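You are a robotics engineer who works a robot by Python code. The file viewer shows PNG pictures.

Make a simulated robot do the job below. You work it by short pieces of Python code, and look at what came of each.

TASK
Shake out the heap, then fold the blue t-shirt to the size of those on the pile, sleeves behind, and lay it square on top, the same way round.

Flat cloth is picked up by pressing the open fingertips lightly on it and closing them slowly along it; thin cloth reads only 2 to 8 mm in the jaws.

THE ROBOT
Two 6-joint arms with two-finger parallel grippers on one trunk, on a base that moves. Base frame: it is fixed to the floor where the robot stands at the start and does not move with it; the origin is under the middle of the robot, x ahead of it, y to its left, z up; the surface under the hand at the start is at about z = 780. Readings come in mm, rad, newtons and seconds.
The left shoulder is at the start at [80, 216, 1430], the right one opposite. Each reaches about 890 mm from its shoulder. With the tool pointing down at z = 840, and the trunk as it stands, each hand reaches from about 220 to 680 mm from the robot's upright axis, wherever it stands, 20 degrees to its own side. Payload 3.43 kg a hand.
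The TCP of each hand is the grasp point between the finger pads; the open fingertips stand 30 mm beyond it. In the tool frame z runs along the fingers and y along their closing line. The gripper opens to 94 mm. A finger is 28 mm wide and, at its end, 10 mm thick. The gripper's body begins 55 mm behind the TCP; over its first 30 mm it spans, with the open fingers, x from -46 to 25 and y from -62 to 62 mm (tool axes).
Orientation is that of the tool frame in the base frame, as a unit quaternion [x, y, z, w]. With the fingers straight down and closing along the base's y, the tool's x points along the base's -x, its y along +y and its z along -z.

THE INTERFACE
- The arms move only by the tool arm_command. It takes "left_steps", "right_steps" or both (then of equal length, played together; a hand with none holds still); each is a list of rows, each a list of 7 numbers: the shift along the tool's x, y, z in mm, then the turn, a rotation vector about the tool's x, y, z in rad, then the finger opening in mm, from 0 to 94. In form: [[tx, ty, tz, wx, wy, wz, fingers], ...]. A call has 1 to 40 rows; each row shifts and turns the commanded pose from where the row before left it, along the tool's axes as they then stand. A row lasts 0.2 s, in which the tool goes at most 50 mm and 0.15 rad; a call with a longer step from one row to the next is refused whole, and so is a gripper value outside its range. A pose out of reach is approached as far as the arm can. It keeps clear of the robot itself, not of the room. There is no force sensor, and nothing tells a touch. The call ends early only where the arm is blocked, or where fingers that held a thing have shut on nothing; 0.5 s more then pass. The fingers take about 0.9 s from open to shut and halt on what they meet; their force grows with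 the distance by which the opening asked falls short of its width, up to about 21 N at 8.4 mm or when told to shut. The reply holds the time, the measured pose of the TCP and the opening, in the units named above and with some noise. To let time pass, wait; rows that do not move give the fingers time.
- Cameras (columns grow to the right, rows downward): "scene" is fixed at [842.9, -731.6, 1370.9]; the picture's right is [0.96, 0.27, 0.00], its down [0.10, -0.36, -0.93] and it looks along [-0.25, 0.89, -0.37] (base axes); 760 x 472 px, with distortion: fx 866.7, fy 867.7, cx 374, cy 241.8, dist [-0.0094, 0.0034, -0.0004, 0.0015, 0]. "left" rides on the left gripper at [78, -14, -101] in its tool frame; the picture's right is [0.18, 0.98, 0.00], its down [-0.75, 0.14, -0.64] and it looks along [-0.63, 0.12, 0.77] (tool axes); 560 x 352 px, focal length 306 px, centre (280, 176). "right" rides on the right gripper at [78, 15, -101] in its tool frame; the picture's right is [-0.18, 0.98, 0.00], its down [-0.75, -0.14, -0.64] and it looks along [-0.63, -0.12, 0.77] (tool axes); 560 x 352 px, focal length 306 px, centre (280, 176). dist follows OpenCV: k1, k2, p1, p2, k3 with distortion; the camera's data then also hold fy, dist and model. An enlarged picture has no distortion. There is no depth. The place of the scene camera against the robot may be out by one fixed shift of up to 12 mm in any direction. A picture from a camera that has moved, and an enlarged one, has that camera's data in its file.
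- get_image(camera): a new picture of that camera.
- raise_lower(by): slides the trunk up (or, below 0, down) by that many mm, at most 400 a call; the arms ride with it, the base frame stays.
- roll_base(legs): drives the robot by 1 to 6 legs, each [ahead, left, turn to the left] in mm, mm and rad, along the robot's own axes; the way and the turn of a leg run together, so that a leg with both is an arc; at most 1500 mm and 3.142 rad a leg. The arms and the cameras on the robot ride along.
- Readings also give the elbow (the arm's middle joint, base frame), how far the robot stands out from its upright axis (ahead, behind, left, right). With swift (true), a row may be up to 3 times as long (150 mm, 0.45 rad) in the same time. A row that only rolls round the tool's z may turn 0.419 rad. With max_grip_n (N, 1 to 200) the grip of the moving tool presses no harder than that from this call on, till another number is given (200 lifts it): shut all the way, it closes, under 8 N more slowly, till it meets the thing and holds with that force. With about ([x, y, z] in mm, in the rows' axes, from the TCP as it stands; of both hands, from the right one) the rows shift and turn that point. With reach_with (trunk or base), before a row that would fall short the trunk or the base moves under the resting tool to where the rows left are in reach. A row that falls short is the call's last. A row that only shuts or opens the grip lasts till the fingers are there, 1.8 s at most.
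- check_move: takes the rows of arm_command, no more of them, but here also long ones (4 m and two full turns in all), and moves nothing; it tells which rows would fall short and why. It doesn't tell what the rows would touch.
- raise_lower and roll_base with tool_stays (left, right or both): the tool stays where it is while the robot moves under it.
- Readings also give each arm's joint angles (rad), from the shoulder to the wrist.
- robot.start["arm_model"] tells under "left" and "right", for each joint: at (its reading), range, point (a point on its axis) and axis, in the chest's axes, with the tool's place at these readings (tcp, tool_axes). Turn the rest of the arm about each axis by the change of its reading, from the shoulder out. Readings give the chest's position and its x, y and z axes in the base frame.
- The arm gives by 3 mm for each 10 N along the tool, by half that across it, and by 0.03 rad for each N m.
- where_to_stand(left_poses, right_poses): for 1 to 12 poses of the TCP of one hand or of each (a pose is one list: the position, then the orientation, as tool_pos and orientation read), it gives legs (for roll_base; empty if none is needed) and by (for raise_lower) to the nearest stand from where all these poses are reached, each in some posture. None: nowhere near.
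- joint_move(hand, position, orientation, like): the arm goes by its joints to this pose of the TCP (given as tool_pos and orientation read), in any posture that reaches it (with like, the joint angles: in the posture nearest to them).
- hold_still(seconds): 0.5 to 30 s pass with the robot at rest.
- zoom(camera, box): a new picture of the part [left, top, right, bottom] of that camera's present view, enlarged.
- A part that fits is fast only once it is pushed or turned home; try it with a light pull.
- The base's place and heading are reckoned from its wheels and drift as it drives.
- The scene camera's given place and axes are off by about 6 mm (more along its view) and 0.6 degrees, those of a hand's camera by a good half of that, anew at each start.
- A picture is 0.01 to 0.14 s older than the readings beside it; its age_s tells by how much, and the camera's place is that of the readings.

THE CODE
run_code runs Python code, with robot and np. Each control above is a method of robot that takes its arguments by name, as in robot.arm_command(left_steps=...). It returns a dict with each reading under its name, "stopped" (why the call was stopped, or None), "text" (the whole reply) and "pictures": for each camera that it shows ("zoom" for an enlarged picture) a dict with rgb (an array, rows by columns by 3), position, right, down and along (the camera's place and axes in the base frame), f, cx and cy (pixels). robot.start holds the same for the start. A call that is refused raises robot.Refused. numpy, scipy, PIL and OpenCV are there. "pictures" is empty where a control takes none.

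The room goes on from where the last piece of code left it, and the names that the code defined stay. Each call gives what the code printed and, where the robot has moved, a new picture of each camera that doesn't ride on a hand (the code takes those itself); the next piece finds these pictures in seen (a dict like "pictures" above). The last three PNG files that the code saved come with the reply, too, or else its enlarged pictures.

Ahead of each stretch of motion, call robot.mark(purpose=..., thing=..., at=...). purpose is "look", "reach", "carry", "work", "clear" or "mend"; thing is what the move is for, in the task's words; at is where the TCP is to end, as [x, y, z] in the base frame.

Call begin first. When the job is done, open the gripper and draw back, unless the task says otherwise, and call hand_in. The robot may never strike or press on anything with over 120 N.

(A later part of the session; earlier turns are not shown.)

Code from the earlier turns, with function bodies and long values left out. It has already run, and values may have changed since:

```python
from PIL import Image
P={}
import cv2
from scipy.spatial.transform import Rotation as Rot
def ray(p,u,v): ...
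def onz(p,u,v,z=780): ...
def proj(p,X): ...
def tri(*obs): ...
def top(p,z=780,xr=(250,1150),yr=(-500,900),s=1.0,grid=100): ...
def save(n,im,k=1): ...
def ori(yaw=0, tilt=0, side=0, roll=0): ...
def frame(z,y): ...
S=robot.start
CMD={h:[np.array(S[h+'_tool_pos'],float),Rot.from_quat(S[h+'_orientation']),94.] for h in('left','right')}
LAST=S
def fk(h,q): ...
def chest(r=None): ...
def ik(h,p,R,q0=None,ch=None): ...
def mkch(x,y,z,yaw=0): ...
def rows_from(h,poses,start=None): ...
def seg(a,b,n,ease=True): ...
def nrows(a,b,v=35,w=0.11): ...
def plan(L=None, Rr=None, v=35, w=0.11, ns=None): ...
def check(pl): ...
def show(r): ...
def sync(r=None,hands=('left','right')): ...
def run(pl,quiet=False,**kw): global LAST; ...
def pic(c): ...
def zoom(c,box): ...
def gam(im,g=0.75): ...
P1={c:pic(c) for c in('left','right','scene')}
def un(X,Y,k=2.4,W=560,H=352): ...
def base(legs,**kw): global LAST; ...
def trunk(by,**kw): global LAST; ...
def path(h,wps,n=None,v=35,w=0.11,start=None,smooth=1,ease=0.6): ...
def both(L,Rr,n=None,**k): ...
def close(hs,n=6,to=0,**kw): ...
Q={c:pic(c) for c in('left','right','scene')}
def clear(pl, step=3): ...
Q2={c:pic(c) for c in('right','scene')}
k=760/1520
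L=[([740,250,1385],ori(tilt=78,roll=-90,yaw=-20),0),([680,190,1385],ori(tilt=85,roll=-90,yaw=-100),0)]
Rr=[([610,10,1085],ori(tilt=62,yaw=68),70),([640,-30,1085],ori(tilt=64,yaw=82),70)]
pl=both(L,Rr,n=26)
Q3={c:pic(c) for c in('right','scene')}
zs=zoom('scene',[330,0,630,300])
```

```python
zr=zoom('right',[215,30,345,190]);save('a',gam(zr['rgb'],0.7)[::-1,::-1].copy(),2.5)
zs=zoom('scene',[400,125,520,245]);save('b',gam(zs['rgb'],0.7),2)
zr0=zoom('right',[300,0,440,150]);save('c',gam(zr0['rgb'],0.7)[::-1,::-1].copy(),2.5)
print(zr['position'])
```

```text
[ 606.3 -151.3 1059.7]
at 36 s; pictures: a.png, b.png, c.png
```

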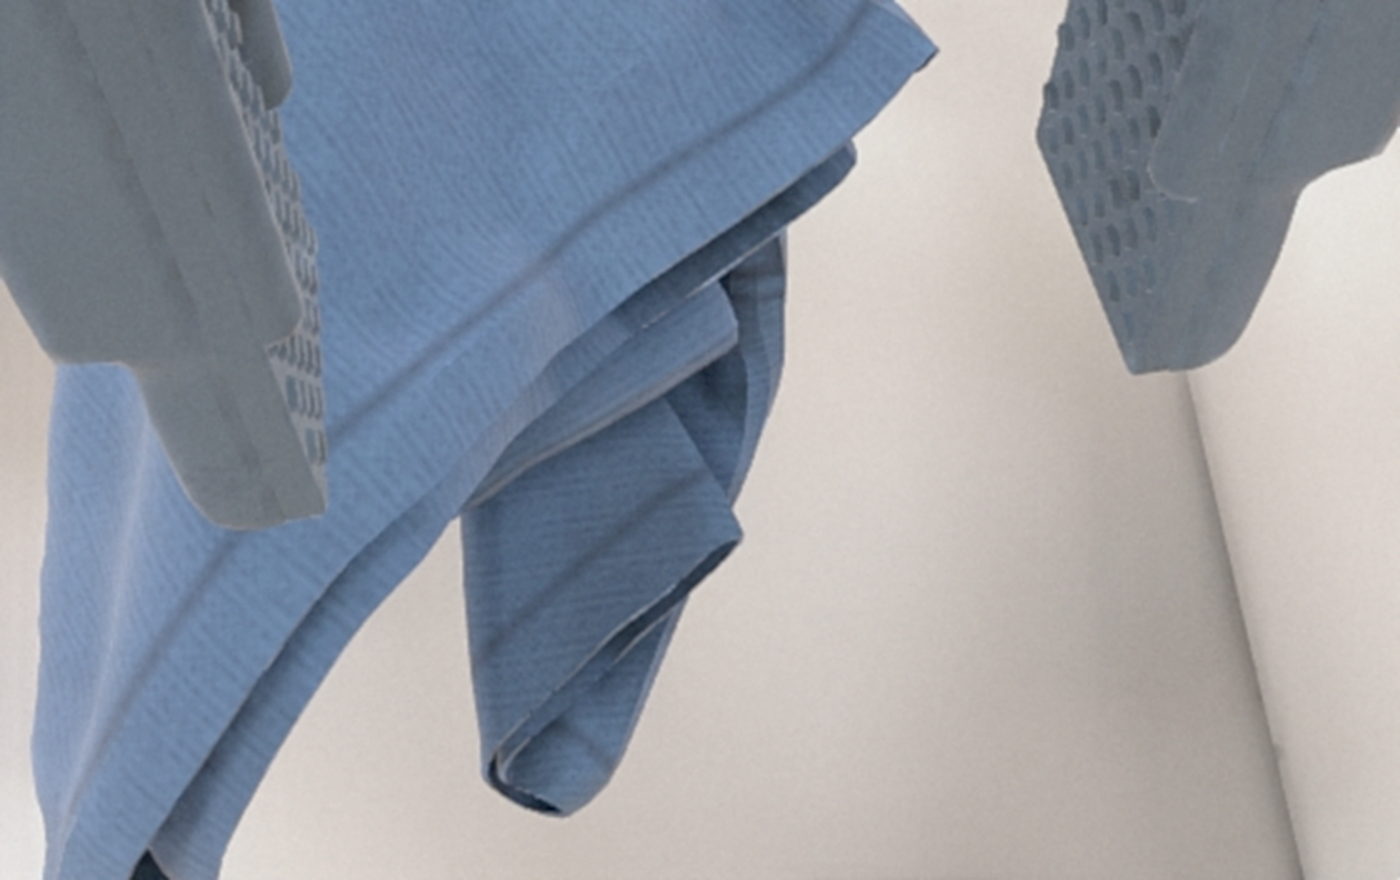

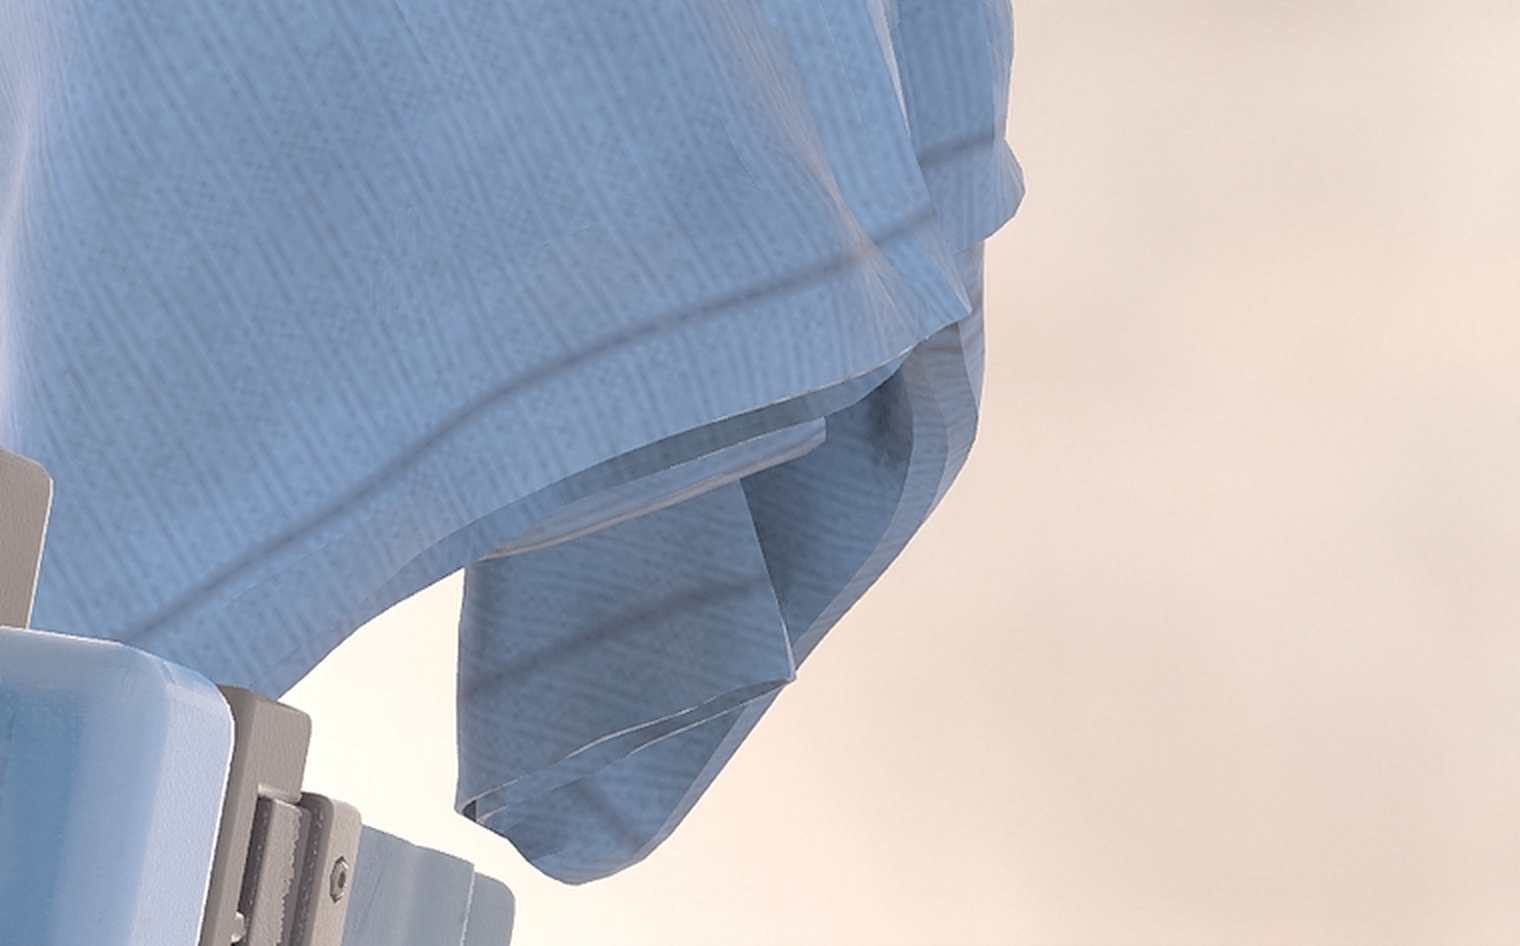

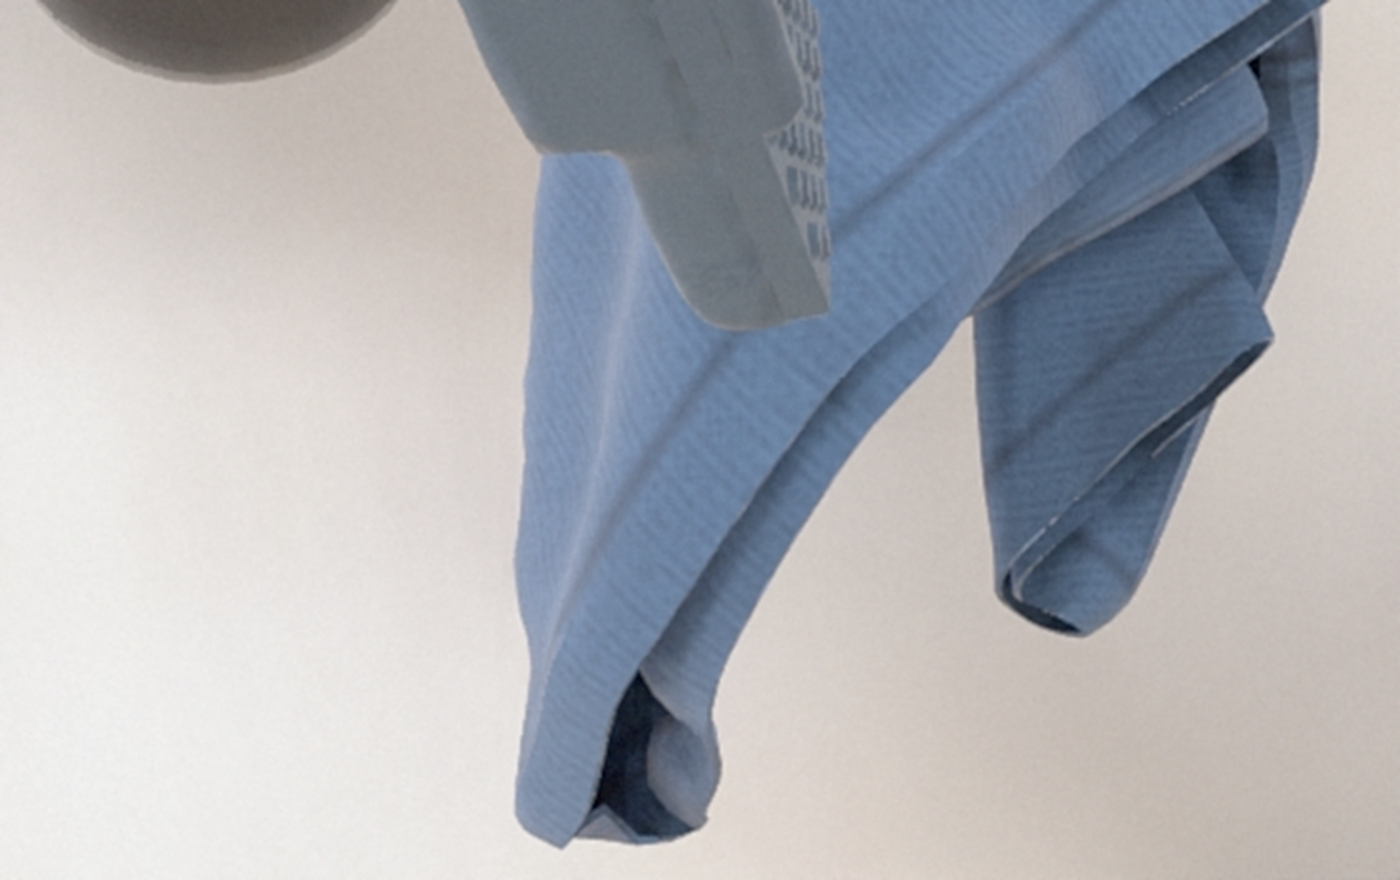

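```python
def fingers(p,R,g):
    out=[]
    for s in(-1,1):
        out.append([p+R.apply([x,s*(g/2+y),z]) for x,y,z in[(-14,0,-40),(-14,0,30),(14,0,30),(14,0,-40),(14,10,-40),(14,10,30),(-14,10,30),(-14,10,-40)]])
    return np.array(out)
def draw(pc,polys,k=2,col=(255,0,0),im=None,g=0.75):
    if im is None: im=np.array(Image.fromarray(gam(pc['rgb'],g)).resize((int(pc['rgb'].shape[1]*k),int(pc['rgb'].shape[0]*k)),Image.LANCZOS))
    for po in polys:
        uv=(proj(pc,np.array(po))+.5)*k-.5;cv2.polylines(im,[np.round(uv*16).astype(np.int32)],False,col,1,cv2.LINE_AA,4)
    return im
ims=[]
for pc,p,R,g in[(P['scene'],S['right_tool_pos'],Rot.from_quat(S['right_orientation']),94),(P['scene'],S['left_tool_pos'],Rot.from_quat(S['left_orientation']),94),(P1['scene'],[745.2,-95.5,1055.2],ori(tilt=15),94),(Q['scene'],[529,-.4,1060.4],ori(tilt=55,yaw=48),94),(Q2['scene'],[608.8,89.5,1085.5],ori(tilt=62,yaw=55),69),(Q3['scene'],LAST['right_tool_pos'],Rot.from_quat(LAST['right_orientation']),69)]:
    p=np.array(p);im=draw(pc,fingers(p,R,g),k=4);u,v=(proj(pc,p)*4).astype(int);ims.append(im[v-220:v+220,u-220:u+220])
save('a',np.vstack([np.hstack(ims[:3]),np.hstack(ims[3:])]))
for n,a,b in[('underarm',(741,540),(795,677)),('tip',(565,816),(577,884)),('armhole',(755,288),(935,350)),('pleat',(735,345),(826,440)),('hemfar',(937,50),(1025,190)),('hem2',(855,150),(970,315)),('hem2b',(937,50),(970,315)),('hem2c',(855,150),(1025,190)),('cuffL',(483,775),(457,810))]:
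    X,e=tri((zr,*un(*a,k=2.5)),(zs,b[0]/2-.5,b[1]/2-.5));print(n,X.round(0),round(e[0],1))
```

```text
underarm [ 689.  174. 1045.] 3.5
tip [652. 206. 998.] 3.7
armhole [ 704.  183. 1093.] 4.8
pleat [ 693.  169. 1082.] 3.2
hemfar [ 726.  127. 1129.] 0.4
hem2 [ 715.  140. 1111.] 4.4
hem2b [ 720.  106. 1121.] 3.7
hem2c [ 721.  164. 1119.] 0.2
cuffL [ 636.  196. 1011.] 2.8
at 36 s; pictures: a.png
```

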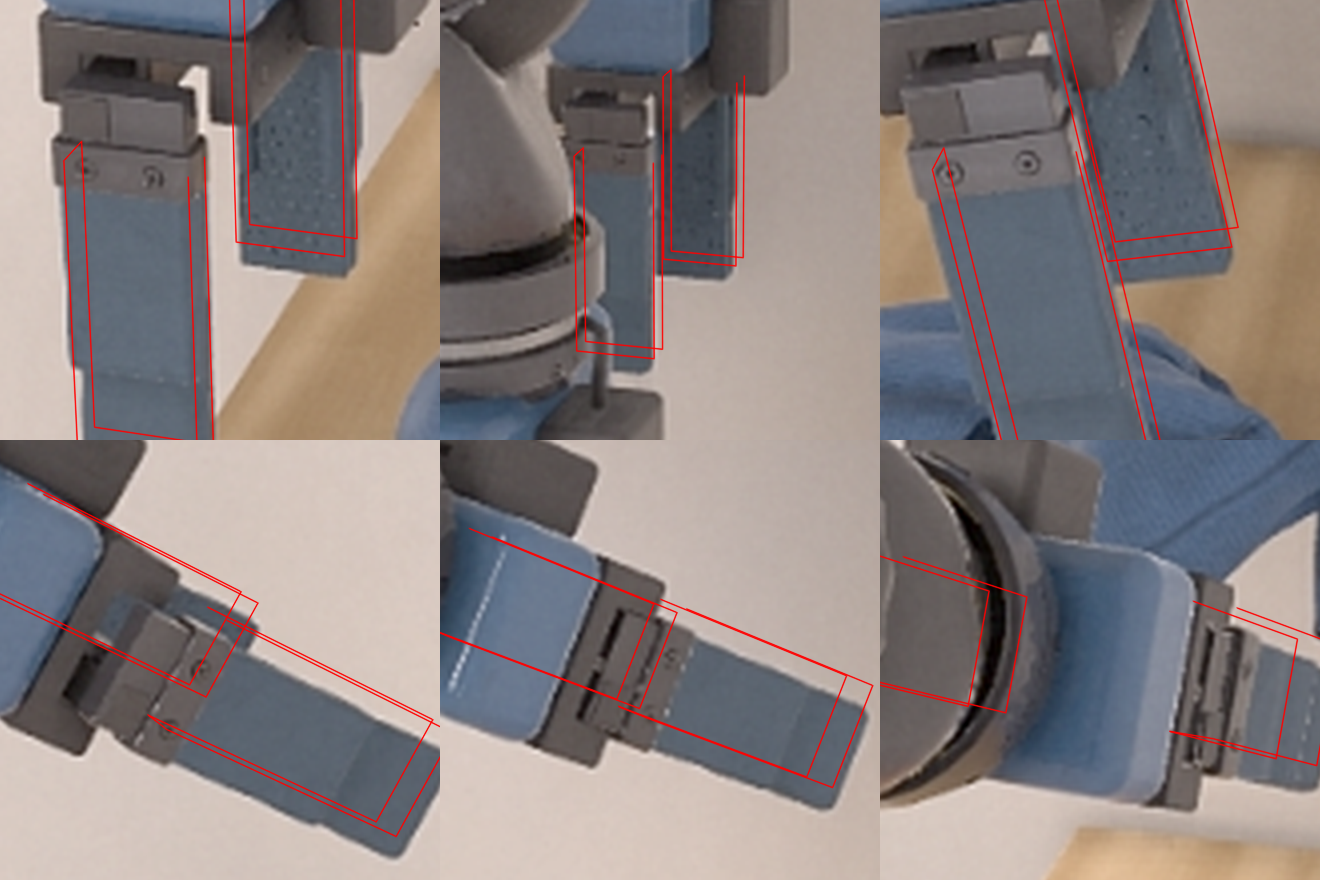

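```python
SC=-4.8*np.array(P['scene']['down'])+0.6*np.array(P['scene']['right'])
_pic,_zoom=pic,zoom
def fixs(p):
    if np.linalg.norm(np.array(p['position'])-[842.9,-731.6,1370.9])<0.5: p=dict(p);p['position']=np.array(p['position'])+SC
    return p
def pic(c): return fixs(_pic(c))
def zoom(c,box): return fixs(_zoom(c,box))
zs=fixs(zs)
for n,a,b in[('underarm',(741,540),(795,677)),('tip',(565,816),(577,884)),('armhole',(755,288),(935,350)),('pleat',(735,345),(826,440)),('hem2b',(937,50),(970,315)),('bulge',(775,380),(945,470)),('low',(700,560),(800,660)),('cuffline',(612,760),(645,845))]:
    X,e=tri((zr,*un(*a,k=2.5)),(zs,b[0]/2-.5,b[1]/2-.5));print(n,X.round(0),round(e[0],1))
for pos,R in [([660,110,1400],ori(tilt=85,roll=-90,yaw=-118)),([640,130,1420],ori(tilt=88,roll=-90,yaw=-115)),([660,150,1420],ori(tilt=88,roll=-90,yaw=-112))]:
    q,e,pts=ik('left',pos,R);print(q.round(2),round(e,1),pts[3].round(0),pts[5].round(0))
for pos,R in [([675,110,1075],ori(tilt=100,yaw=105)),([655,130,1095],ori(tilt=100,yaw=108)),([675,150,1095],ori(tilt=100,yaw=110)),([675,150,1095],ori(tilt=90,yaw=110)),([695,190,1060],ori(tilt=90,yaw=115))]:
    q,e,pts=ik('right',pos,R);print(q.round(2),round(e,1),pts[3].round(0),pts[5].round(0))
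```

```text
underarm [ 689.  181. 1046.] 1.6
tip [652. 214. 998.] 1.8
armhole [ 705.  189. 1095.] 3.1
pleat [ 693.  175. 1084.] 1.5
hem2b [ 721.  111. 1123.] 2.0
bulge [ 706.  194. 1075.] 2.8
low [ 686.  201. 1042.] 2.7
cuffline [ 663.  211. 1007.] 2.0
[ 0.05  0.86  0.    1.49  1.9  -2.01 -2.31] 0.3 [ 504.  278. 1221.] [ 756.  290. 1418.]
[ 0.1   0.82  0.    1.62  1.97 -1.94 -2.21] 0.0 [ 494.  293. 1209.] [ 727.  316. 1427.]
[ 0.14  0.85  0.    1.56  1.95 -1.94 -2.24] 0.0 [ 498.  306. 1217.] [ 737.  340. 1427.]
[-0.16  0.57  0.    0.79  1.72 -1.71 -1.77] 0.0 [ 429. -132. 1144.] [ 727.  -85. 1040.]
[-0.2   0.52  0.    0.94  1.73 -1.7  -1.67] 0.0 [ 412. -125. 1133.] [ 717.  -62. 1060.]
[-0.23  0.66  0.    0.68  1.72 -1.72 -1.77] 0.0 [ 451. -109. 1166.] [ 744.  -40. 1060.]
[-0.23  0.62  0.    0.88  1.56 -1.69 -1.64] 0.0 [ 439. -113. 1155.] [ 745.  -43. 1095.]
[-0.29  0.92  0.    0.22  1.5  -1.67 -2.01] 17.6 [ 503.  -79. 1239.] [ 764.   -2. 1071.]
at 36 s; pictures: none, as the robot has not moved
```

```python
Ra=ori(tilt=98,yaw=107)
pl=both([([650,120,1410],ori(tilt=85,roll=-90,yaw=-115),0)],[([690,-20,1070],ori(tilt=85,yaw=97),45),([698,25,1070],Ra,36)],n=11);clear(pl);check(pl)
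robot.mark(purpose='reach',thing='blue t-shirt, other shoulder',at=[669,124,1085])
r=run(pl)
Q4={c:pic(c) for c in('right','scene')}
save('a',gam(Q4['right']['rgb'],0.7)[::-1,::-1].copy(),2.4)
zs=zoom('scene',[380,80,560,260]);save('b',gam(zs['rgb'],0.7),2)
```

```text
gap 269 (at 12) xmax 806 ymax 435 zmin(body) 947 ikerr 0.0 0.0 [ 0.08  0.84  0.    1.58  1.91 -1.97 -2.25] [ 0.    0.7   0.    0.55  1.61 -1.9  -1.86]
11 rows; every row is in reach
t 39.1 stopped: None
left [649.4, 120.1, 1410.9] err [-0.6  0.1  0.9] 0.008 grip 4.9 q [0.079, 0.834, 0.0, 1.588, 1.915, -1.965, -2.239]
right [697.3, 25.1, 1070.6] err [-0.7  0.1  0.6] 0.006 grip 36.0 q [0.003, 0.686, 0.0, 0.585, 1.616, -1.895, -1.841]
base [123.7, 47.3, 0.002] chest [126.0, 48.5, 1429.4]
at 40 s; pictures: scene, a.png, b.png
```

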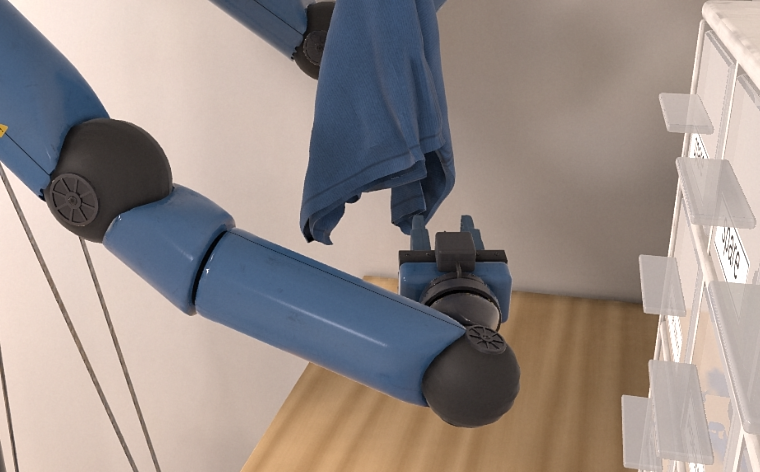

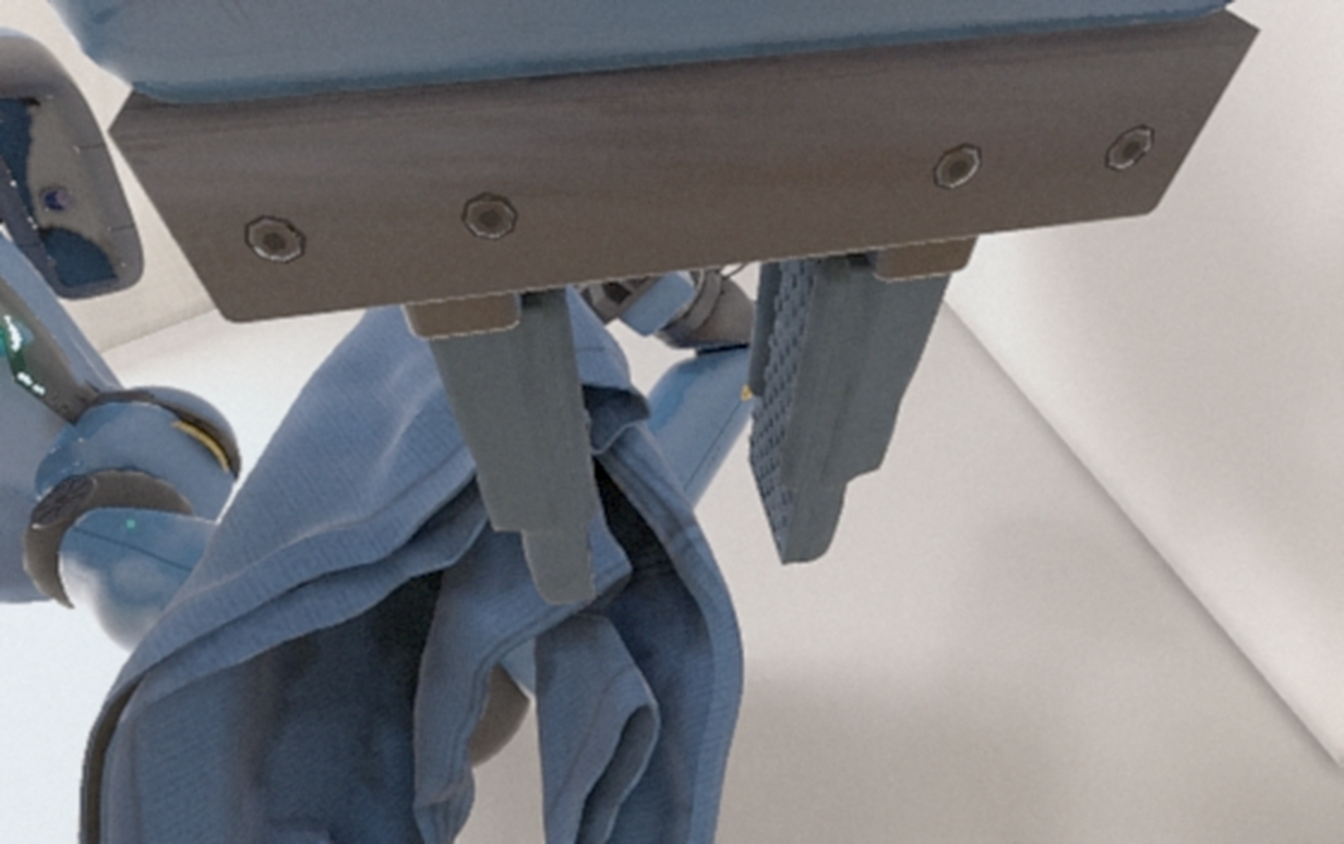

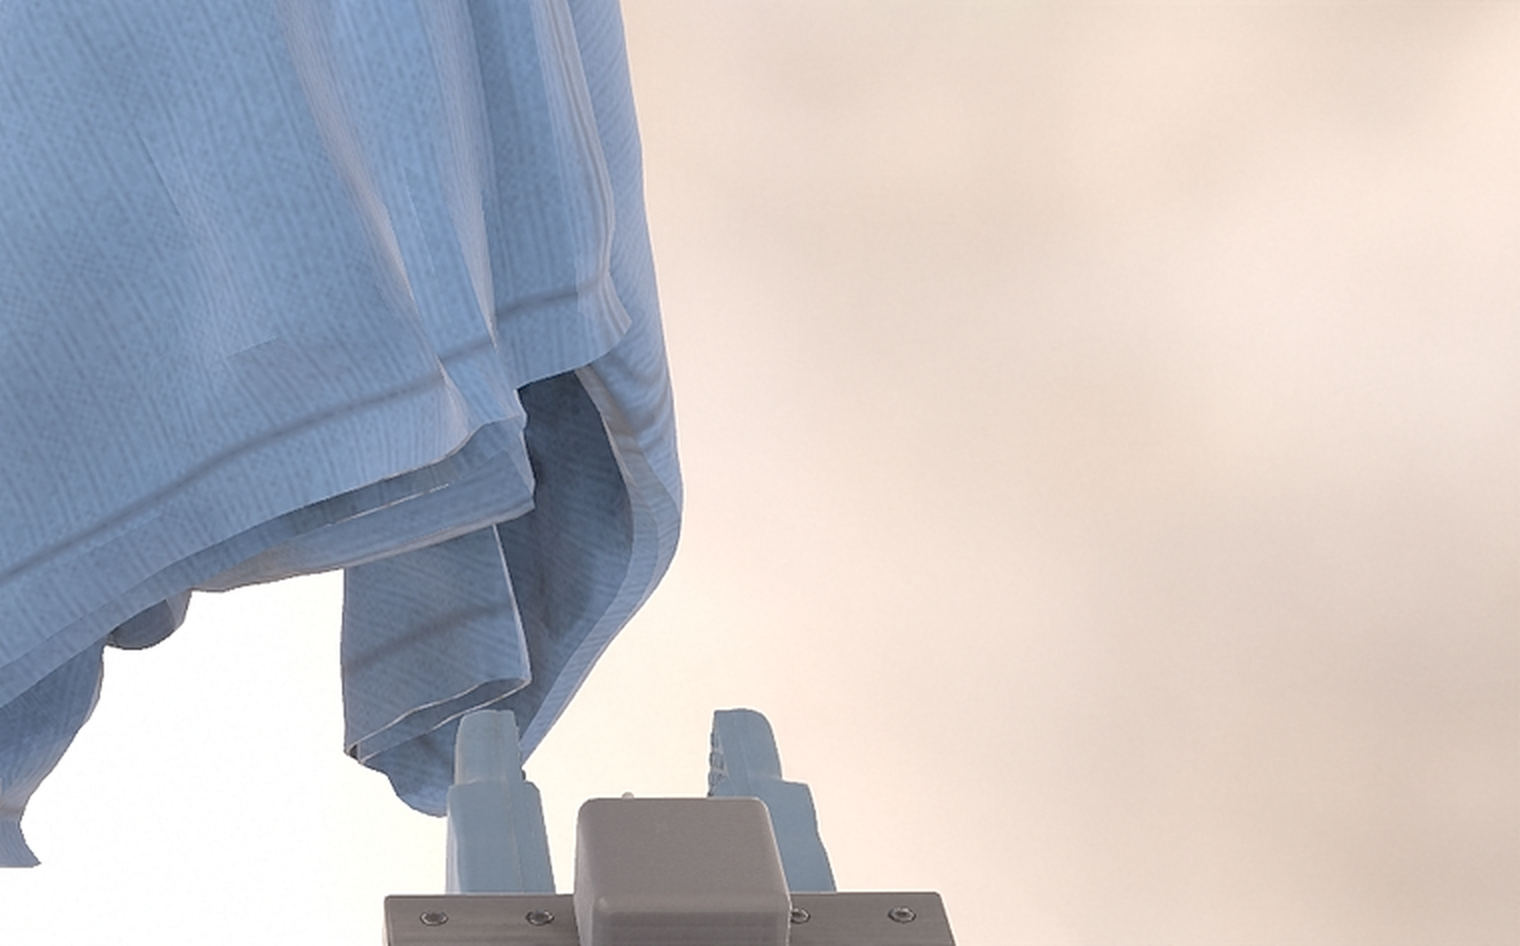

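```python
p,R,_=CMD['right']
for n,a,b in[('armhole',(683,530),(635,425)),('underarm',(655,705),(528,680)),('pleat',(630,575),(533,510)),('hemc',(648,412),(630,322)),('hem2',(595,450),(525,418)),('e1',(718,620),(655,490)),('e2',(722,700),(645,570)),('e3',(705,810),(575,675))]:
    X,e=tri((Q4['right'],*un(*a)),(zs,b[0]/2-.5,b[1]/2-.5));print(n,X.round(0),round(e[0],1),'tool',R.inv().apply(X-p).round(0))
```

```text
armhole [ 681.  113. 1122.] 0.2 tool [-39.  -9.  95.]
underarm [ 662.  109. 1069.] 1.0 tool [14. 10. 89.]
pleat [ 664.  104. 1106.] 0.8 tool [-24.  10.  89.]
hemc [ 684.   87. 1150.] 0.3 tool [-70.  -4.  74.]
hem2 [ 667.   78. 1132.] 0.5 tool [-53.  14.  67.]
e1 [ 681.  135. 1102.] 0.2 tool [-16. -16. 114.]
e2 [ 676.  145. 1082.] 1.3 tool [  5. -14. 121.]
e3 [ 662.  150. 1056.] 0.3 tool [ 32.  -2. 127.]
at 40 s; pictures: none, as the robot has not moved
```

```python
pl={'right':path('right',[(p+R.apply([-23,-17,40]),R,32),(p+R.apply([-23,-17,103]),R,32)],n=7)}
check(pl)
robot.mark(purpose='reach',thing='blue t-shirt, other shoulder',at=list(pl['right'][-1][0].round(0)))
r=run(pl)
a=pic('right');save('a',gam(a['rgb'],0.7)[::-1,::-1].copy(),2.4)
zs=zoom('scene',[380,60,560,240]);save('b',gam(zs['rgb'],0.7),2)
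```

```text
7 rows; every row is in reach
t 42.2 stopped: None
left [649.0, 120.0, 1410.3] err [-1.   0.   0.3] 0.008 grip 4.9 q [0.079, 0.833, 0.0, 1.59, 1.913, -1.965, -2.239]
right [684.7, 124.5, 1107.9] err [-0.7  0.   0.8] 0.002 grip 32.6 q [-0.18, 0.602, 0.0, 0.857, 1.698, -1.703, -1.669]
base [123.7, 47.3, 0.002] chest [126.0, 48.4, 1429.4]
at 43 s; pictures: scene, a.png, b.png
```

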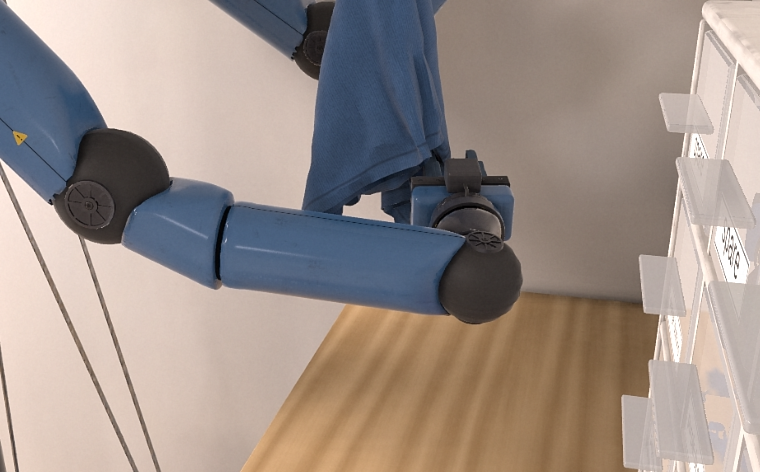

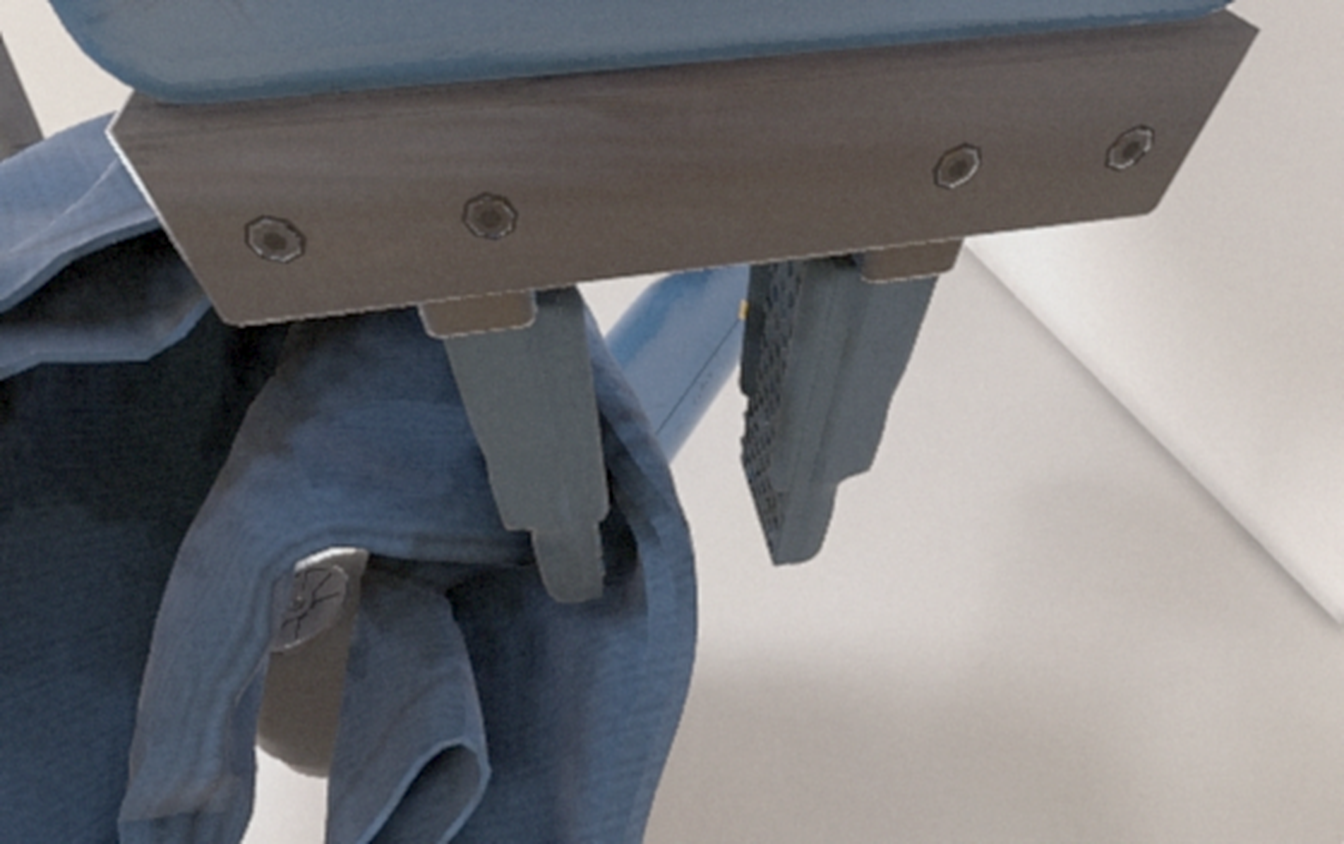

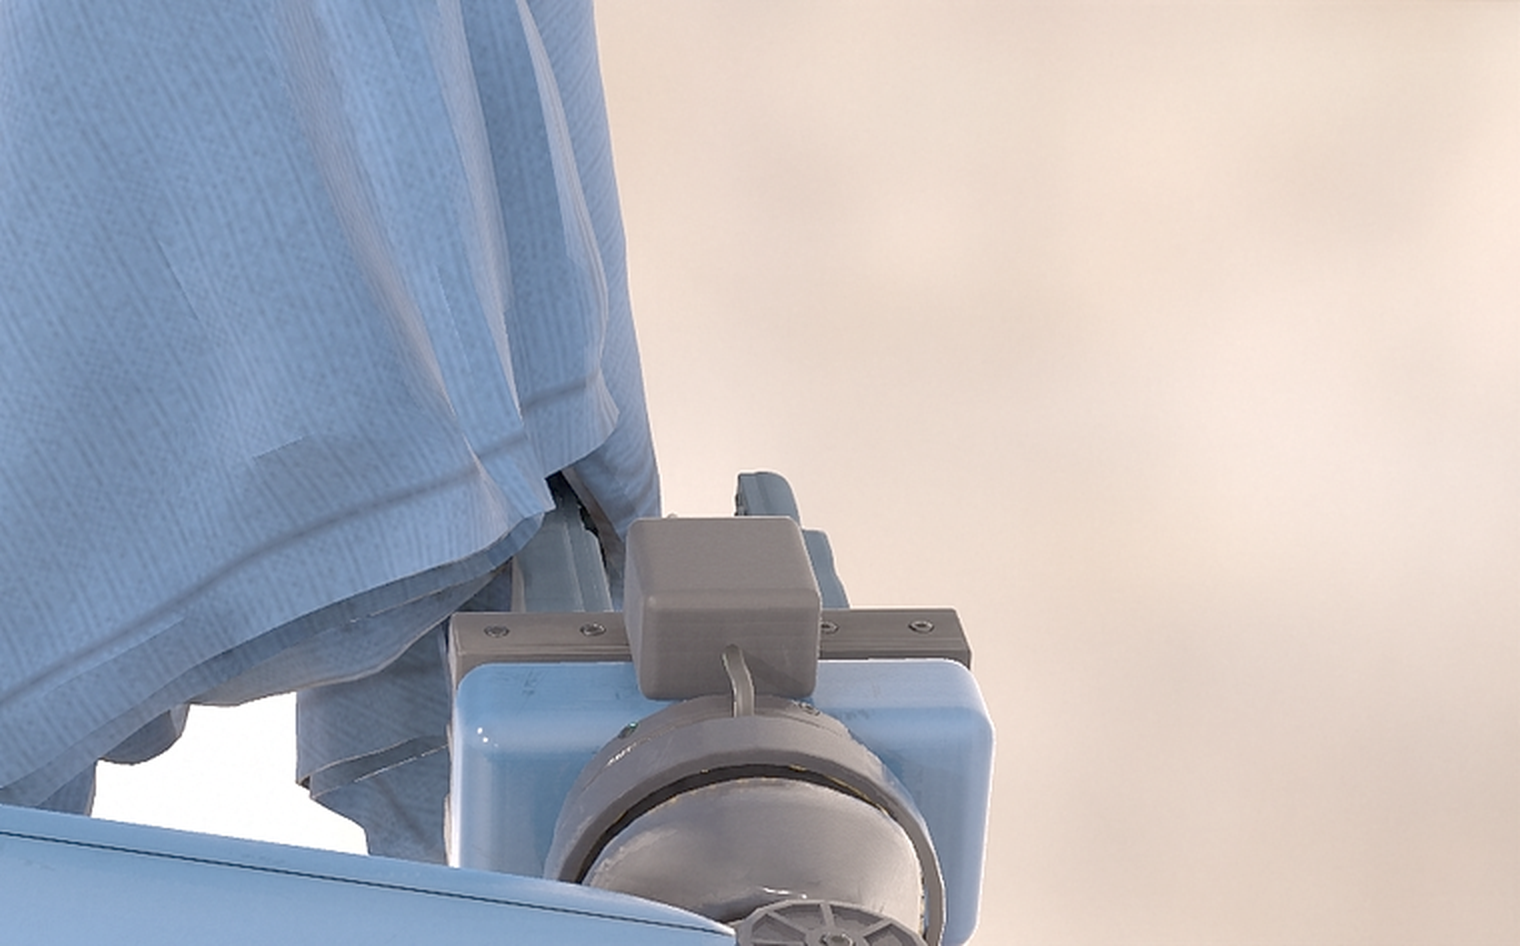

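```python
p,R,_=CMD['right']
zr=zoom('right',[215,60,335,200]);im=draw(zr,fingers(p,R,32),k=2.5,g=0.55);save('a',im[::-1,::-1].copy())
zs2=zoom('scene',[415,120,495,200]);save('b',draw(zs2,fingers(p,R,32),k=2,g=0.6))
X,e=tri((a,*un(662,525)),(zs,612/2,497/2));print(X.round(0),e,R.inv().apply(X-p).round(0))
X,e=tri((a,*un(488,772)),(zs,455/2,742/2));print(X.round(0),e,R.inv().apply(X-p).round(0))
```

```text
[ 671.  154. 1116.] [2.713172316722014, 2.7131723167219124] [-4.  5. 33.]
[ 642.  136. 1067.] [1.3322559968757055, 1.332255996875398] [43. 39. 18.]
at 43 s; pictures: a.png, b.png
```

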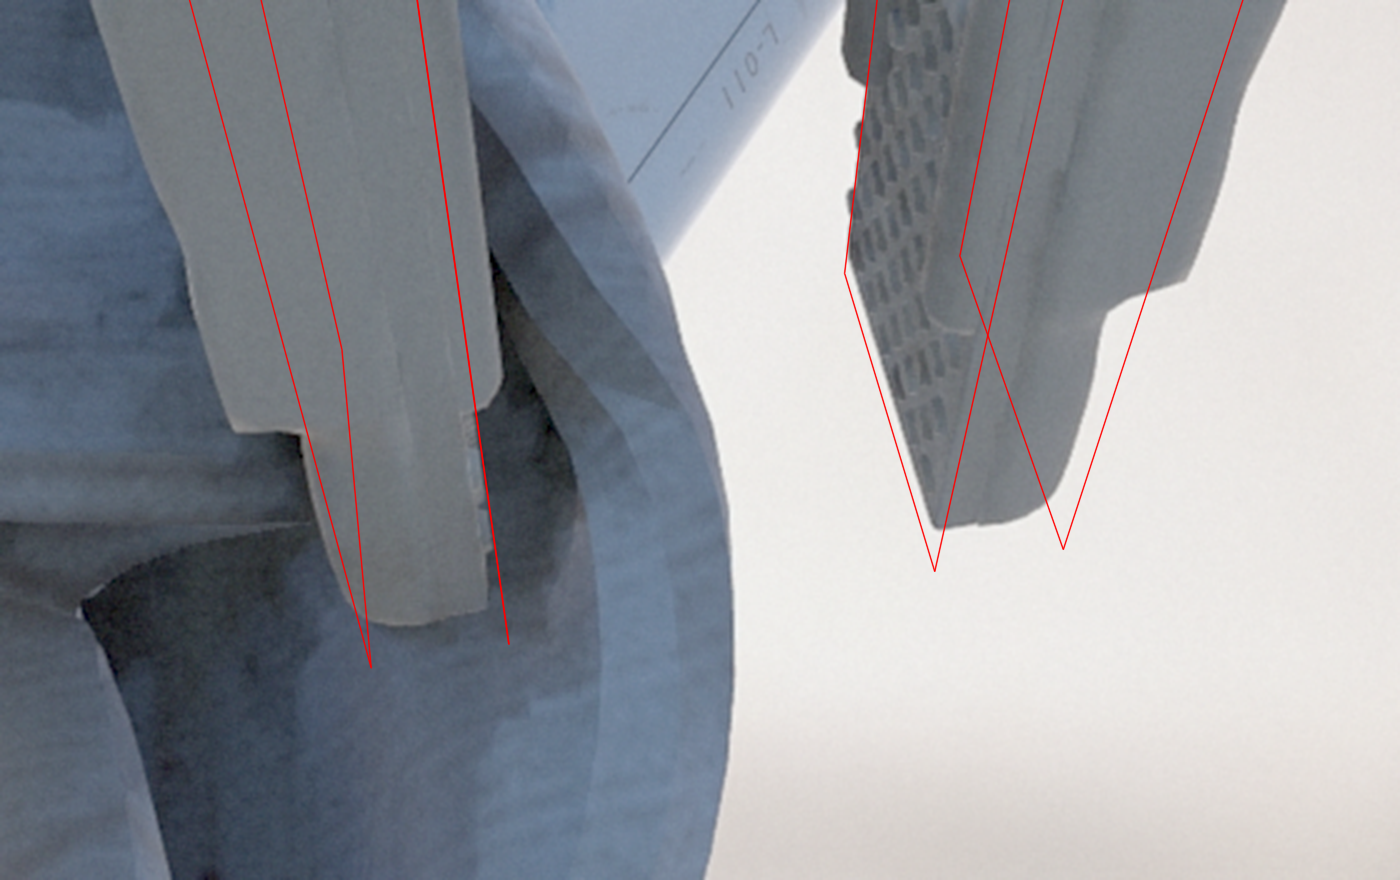

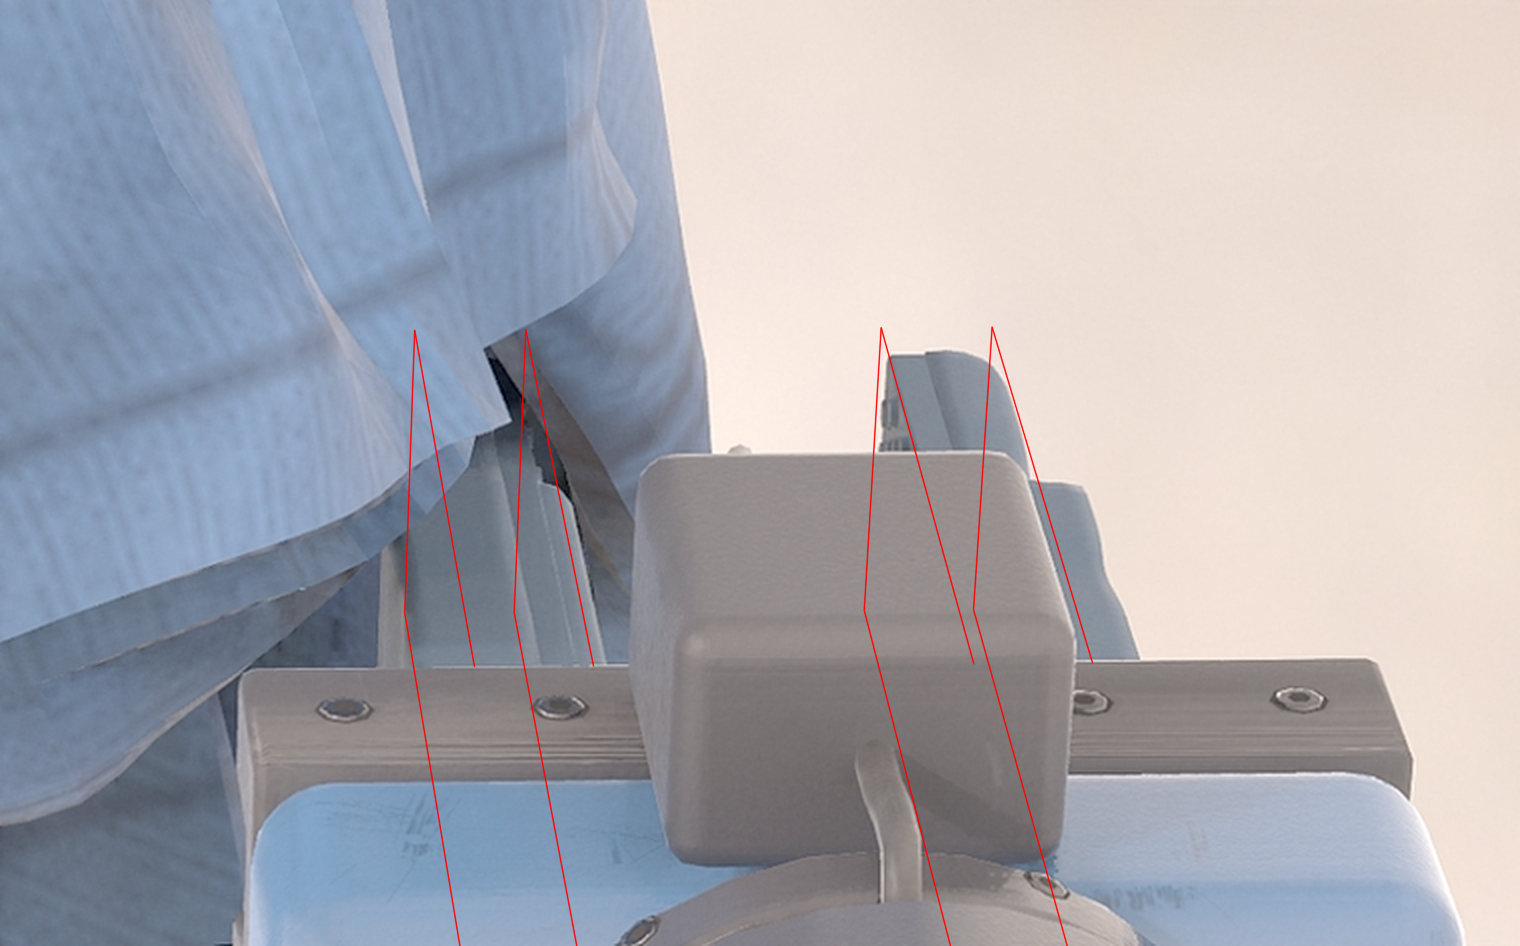

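```python
pl={'right':path('right',[(p+R.apply([-2,-1,8]),R,18)],n=3)}
r=run(pl)
p,R,_=CMD['right']
a=pic('right');save('c',gam(a['rgb'],0.6)[::-1,::-1].copy(),2.4)
zr=zoom('right',[215,60,335,200]);im=draw(zr,fingers(p,R,18),k=2.5,g=0.55);save('a',im[::-1,::-1].copy())
zs2=zoom('scene',[415,120,495,200]);save('b',draw(zs2,fingers(p,R,18),k=2,g=0.6))
```

```text
t 44.6 stopped: None
left [649.2, 120.1, 1410.2] err [-0.8  0.1  0.2] 0.008 grip 4.9 q [0.079, 0.833, 0.0, 1.59, 1.913, -1.965, -2.239]
right [683.6, 132.1, 1110.9] err [-0.5  0.   0.7] 0.002 grip 17.5 q [-0.194, 0.599, 0.0, 0.871, 1.7, -1.688, -1.658]
base [123.7, 47.3, 0.002] chest [126.2, 48.5, 1429.4]
at 45 s; pictures: scene, c.png, a.png, b.png
```

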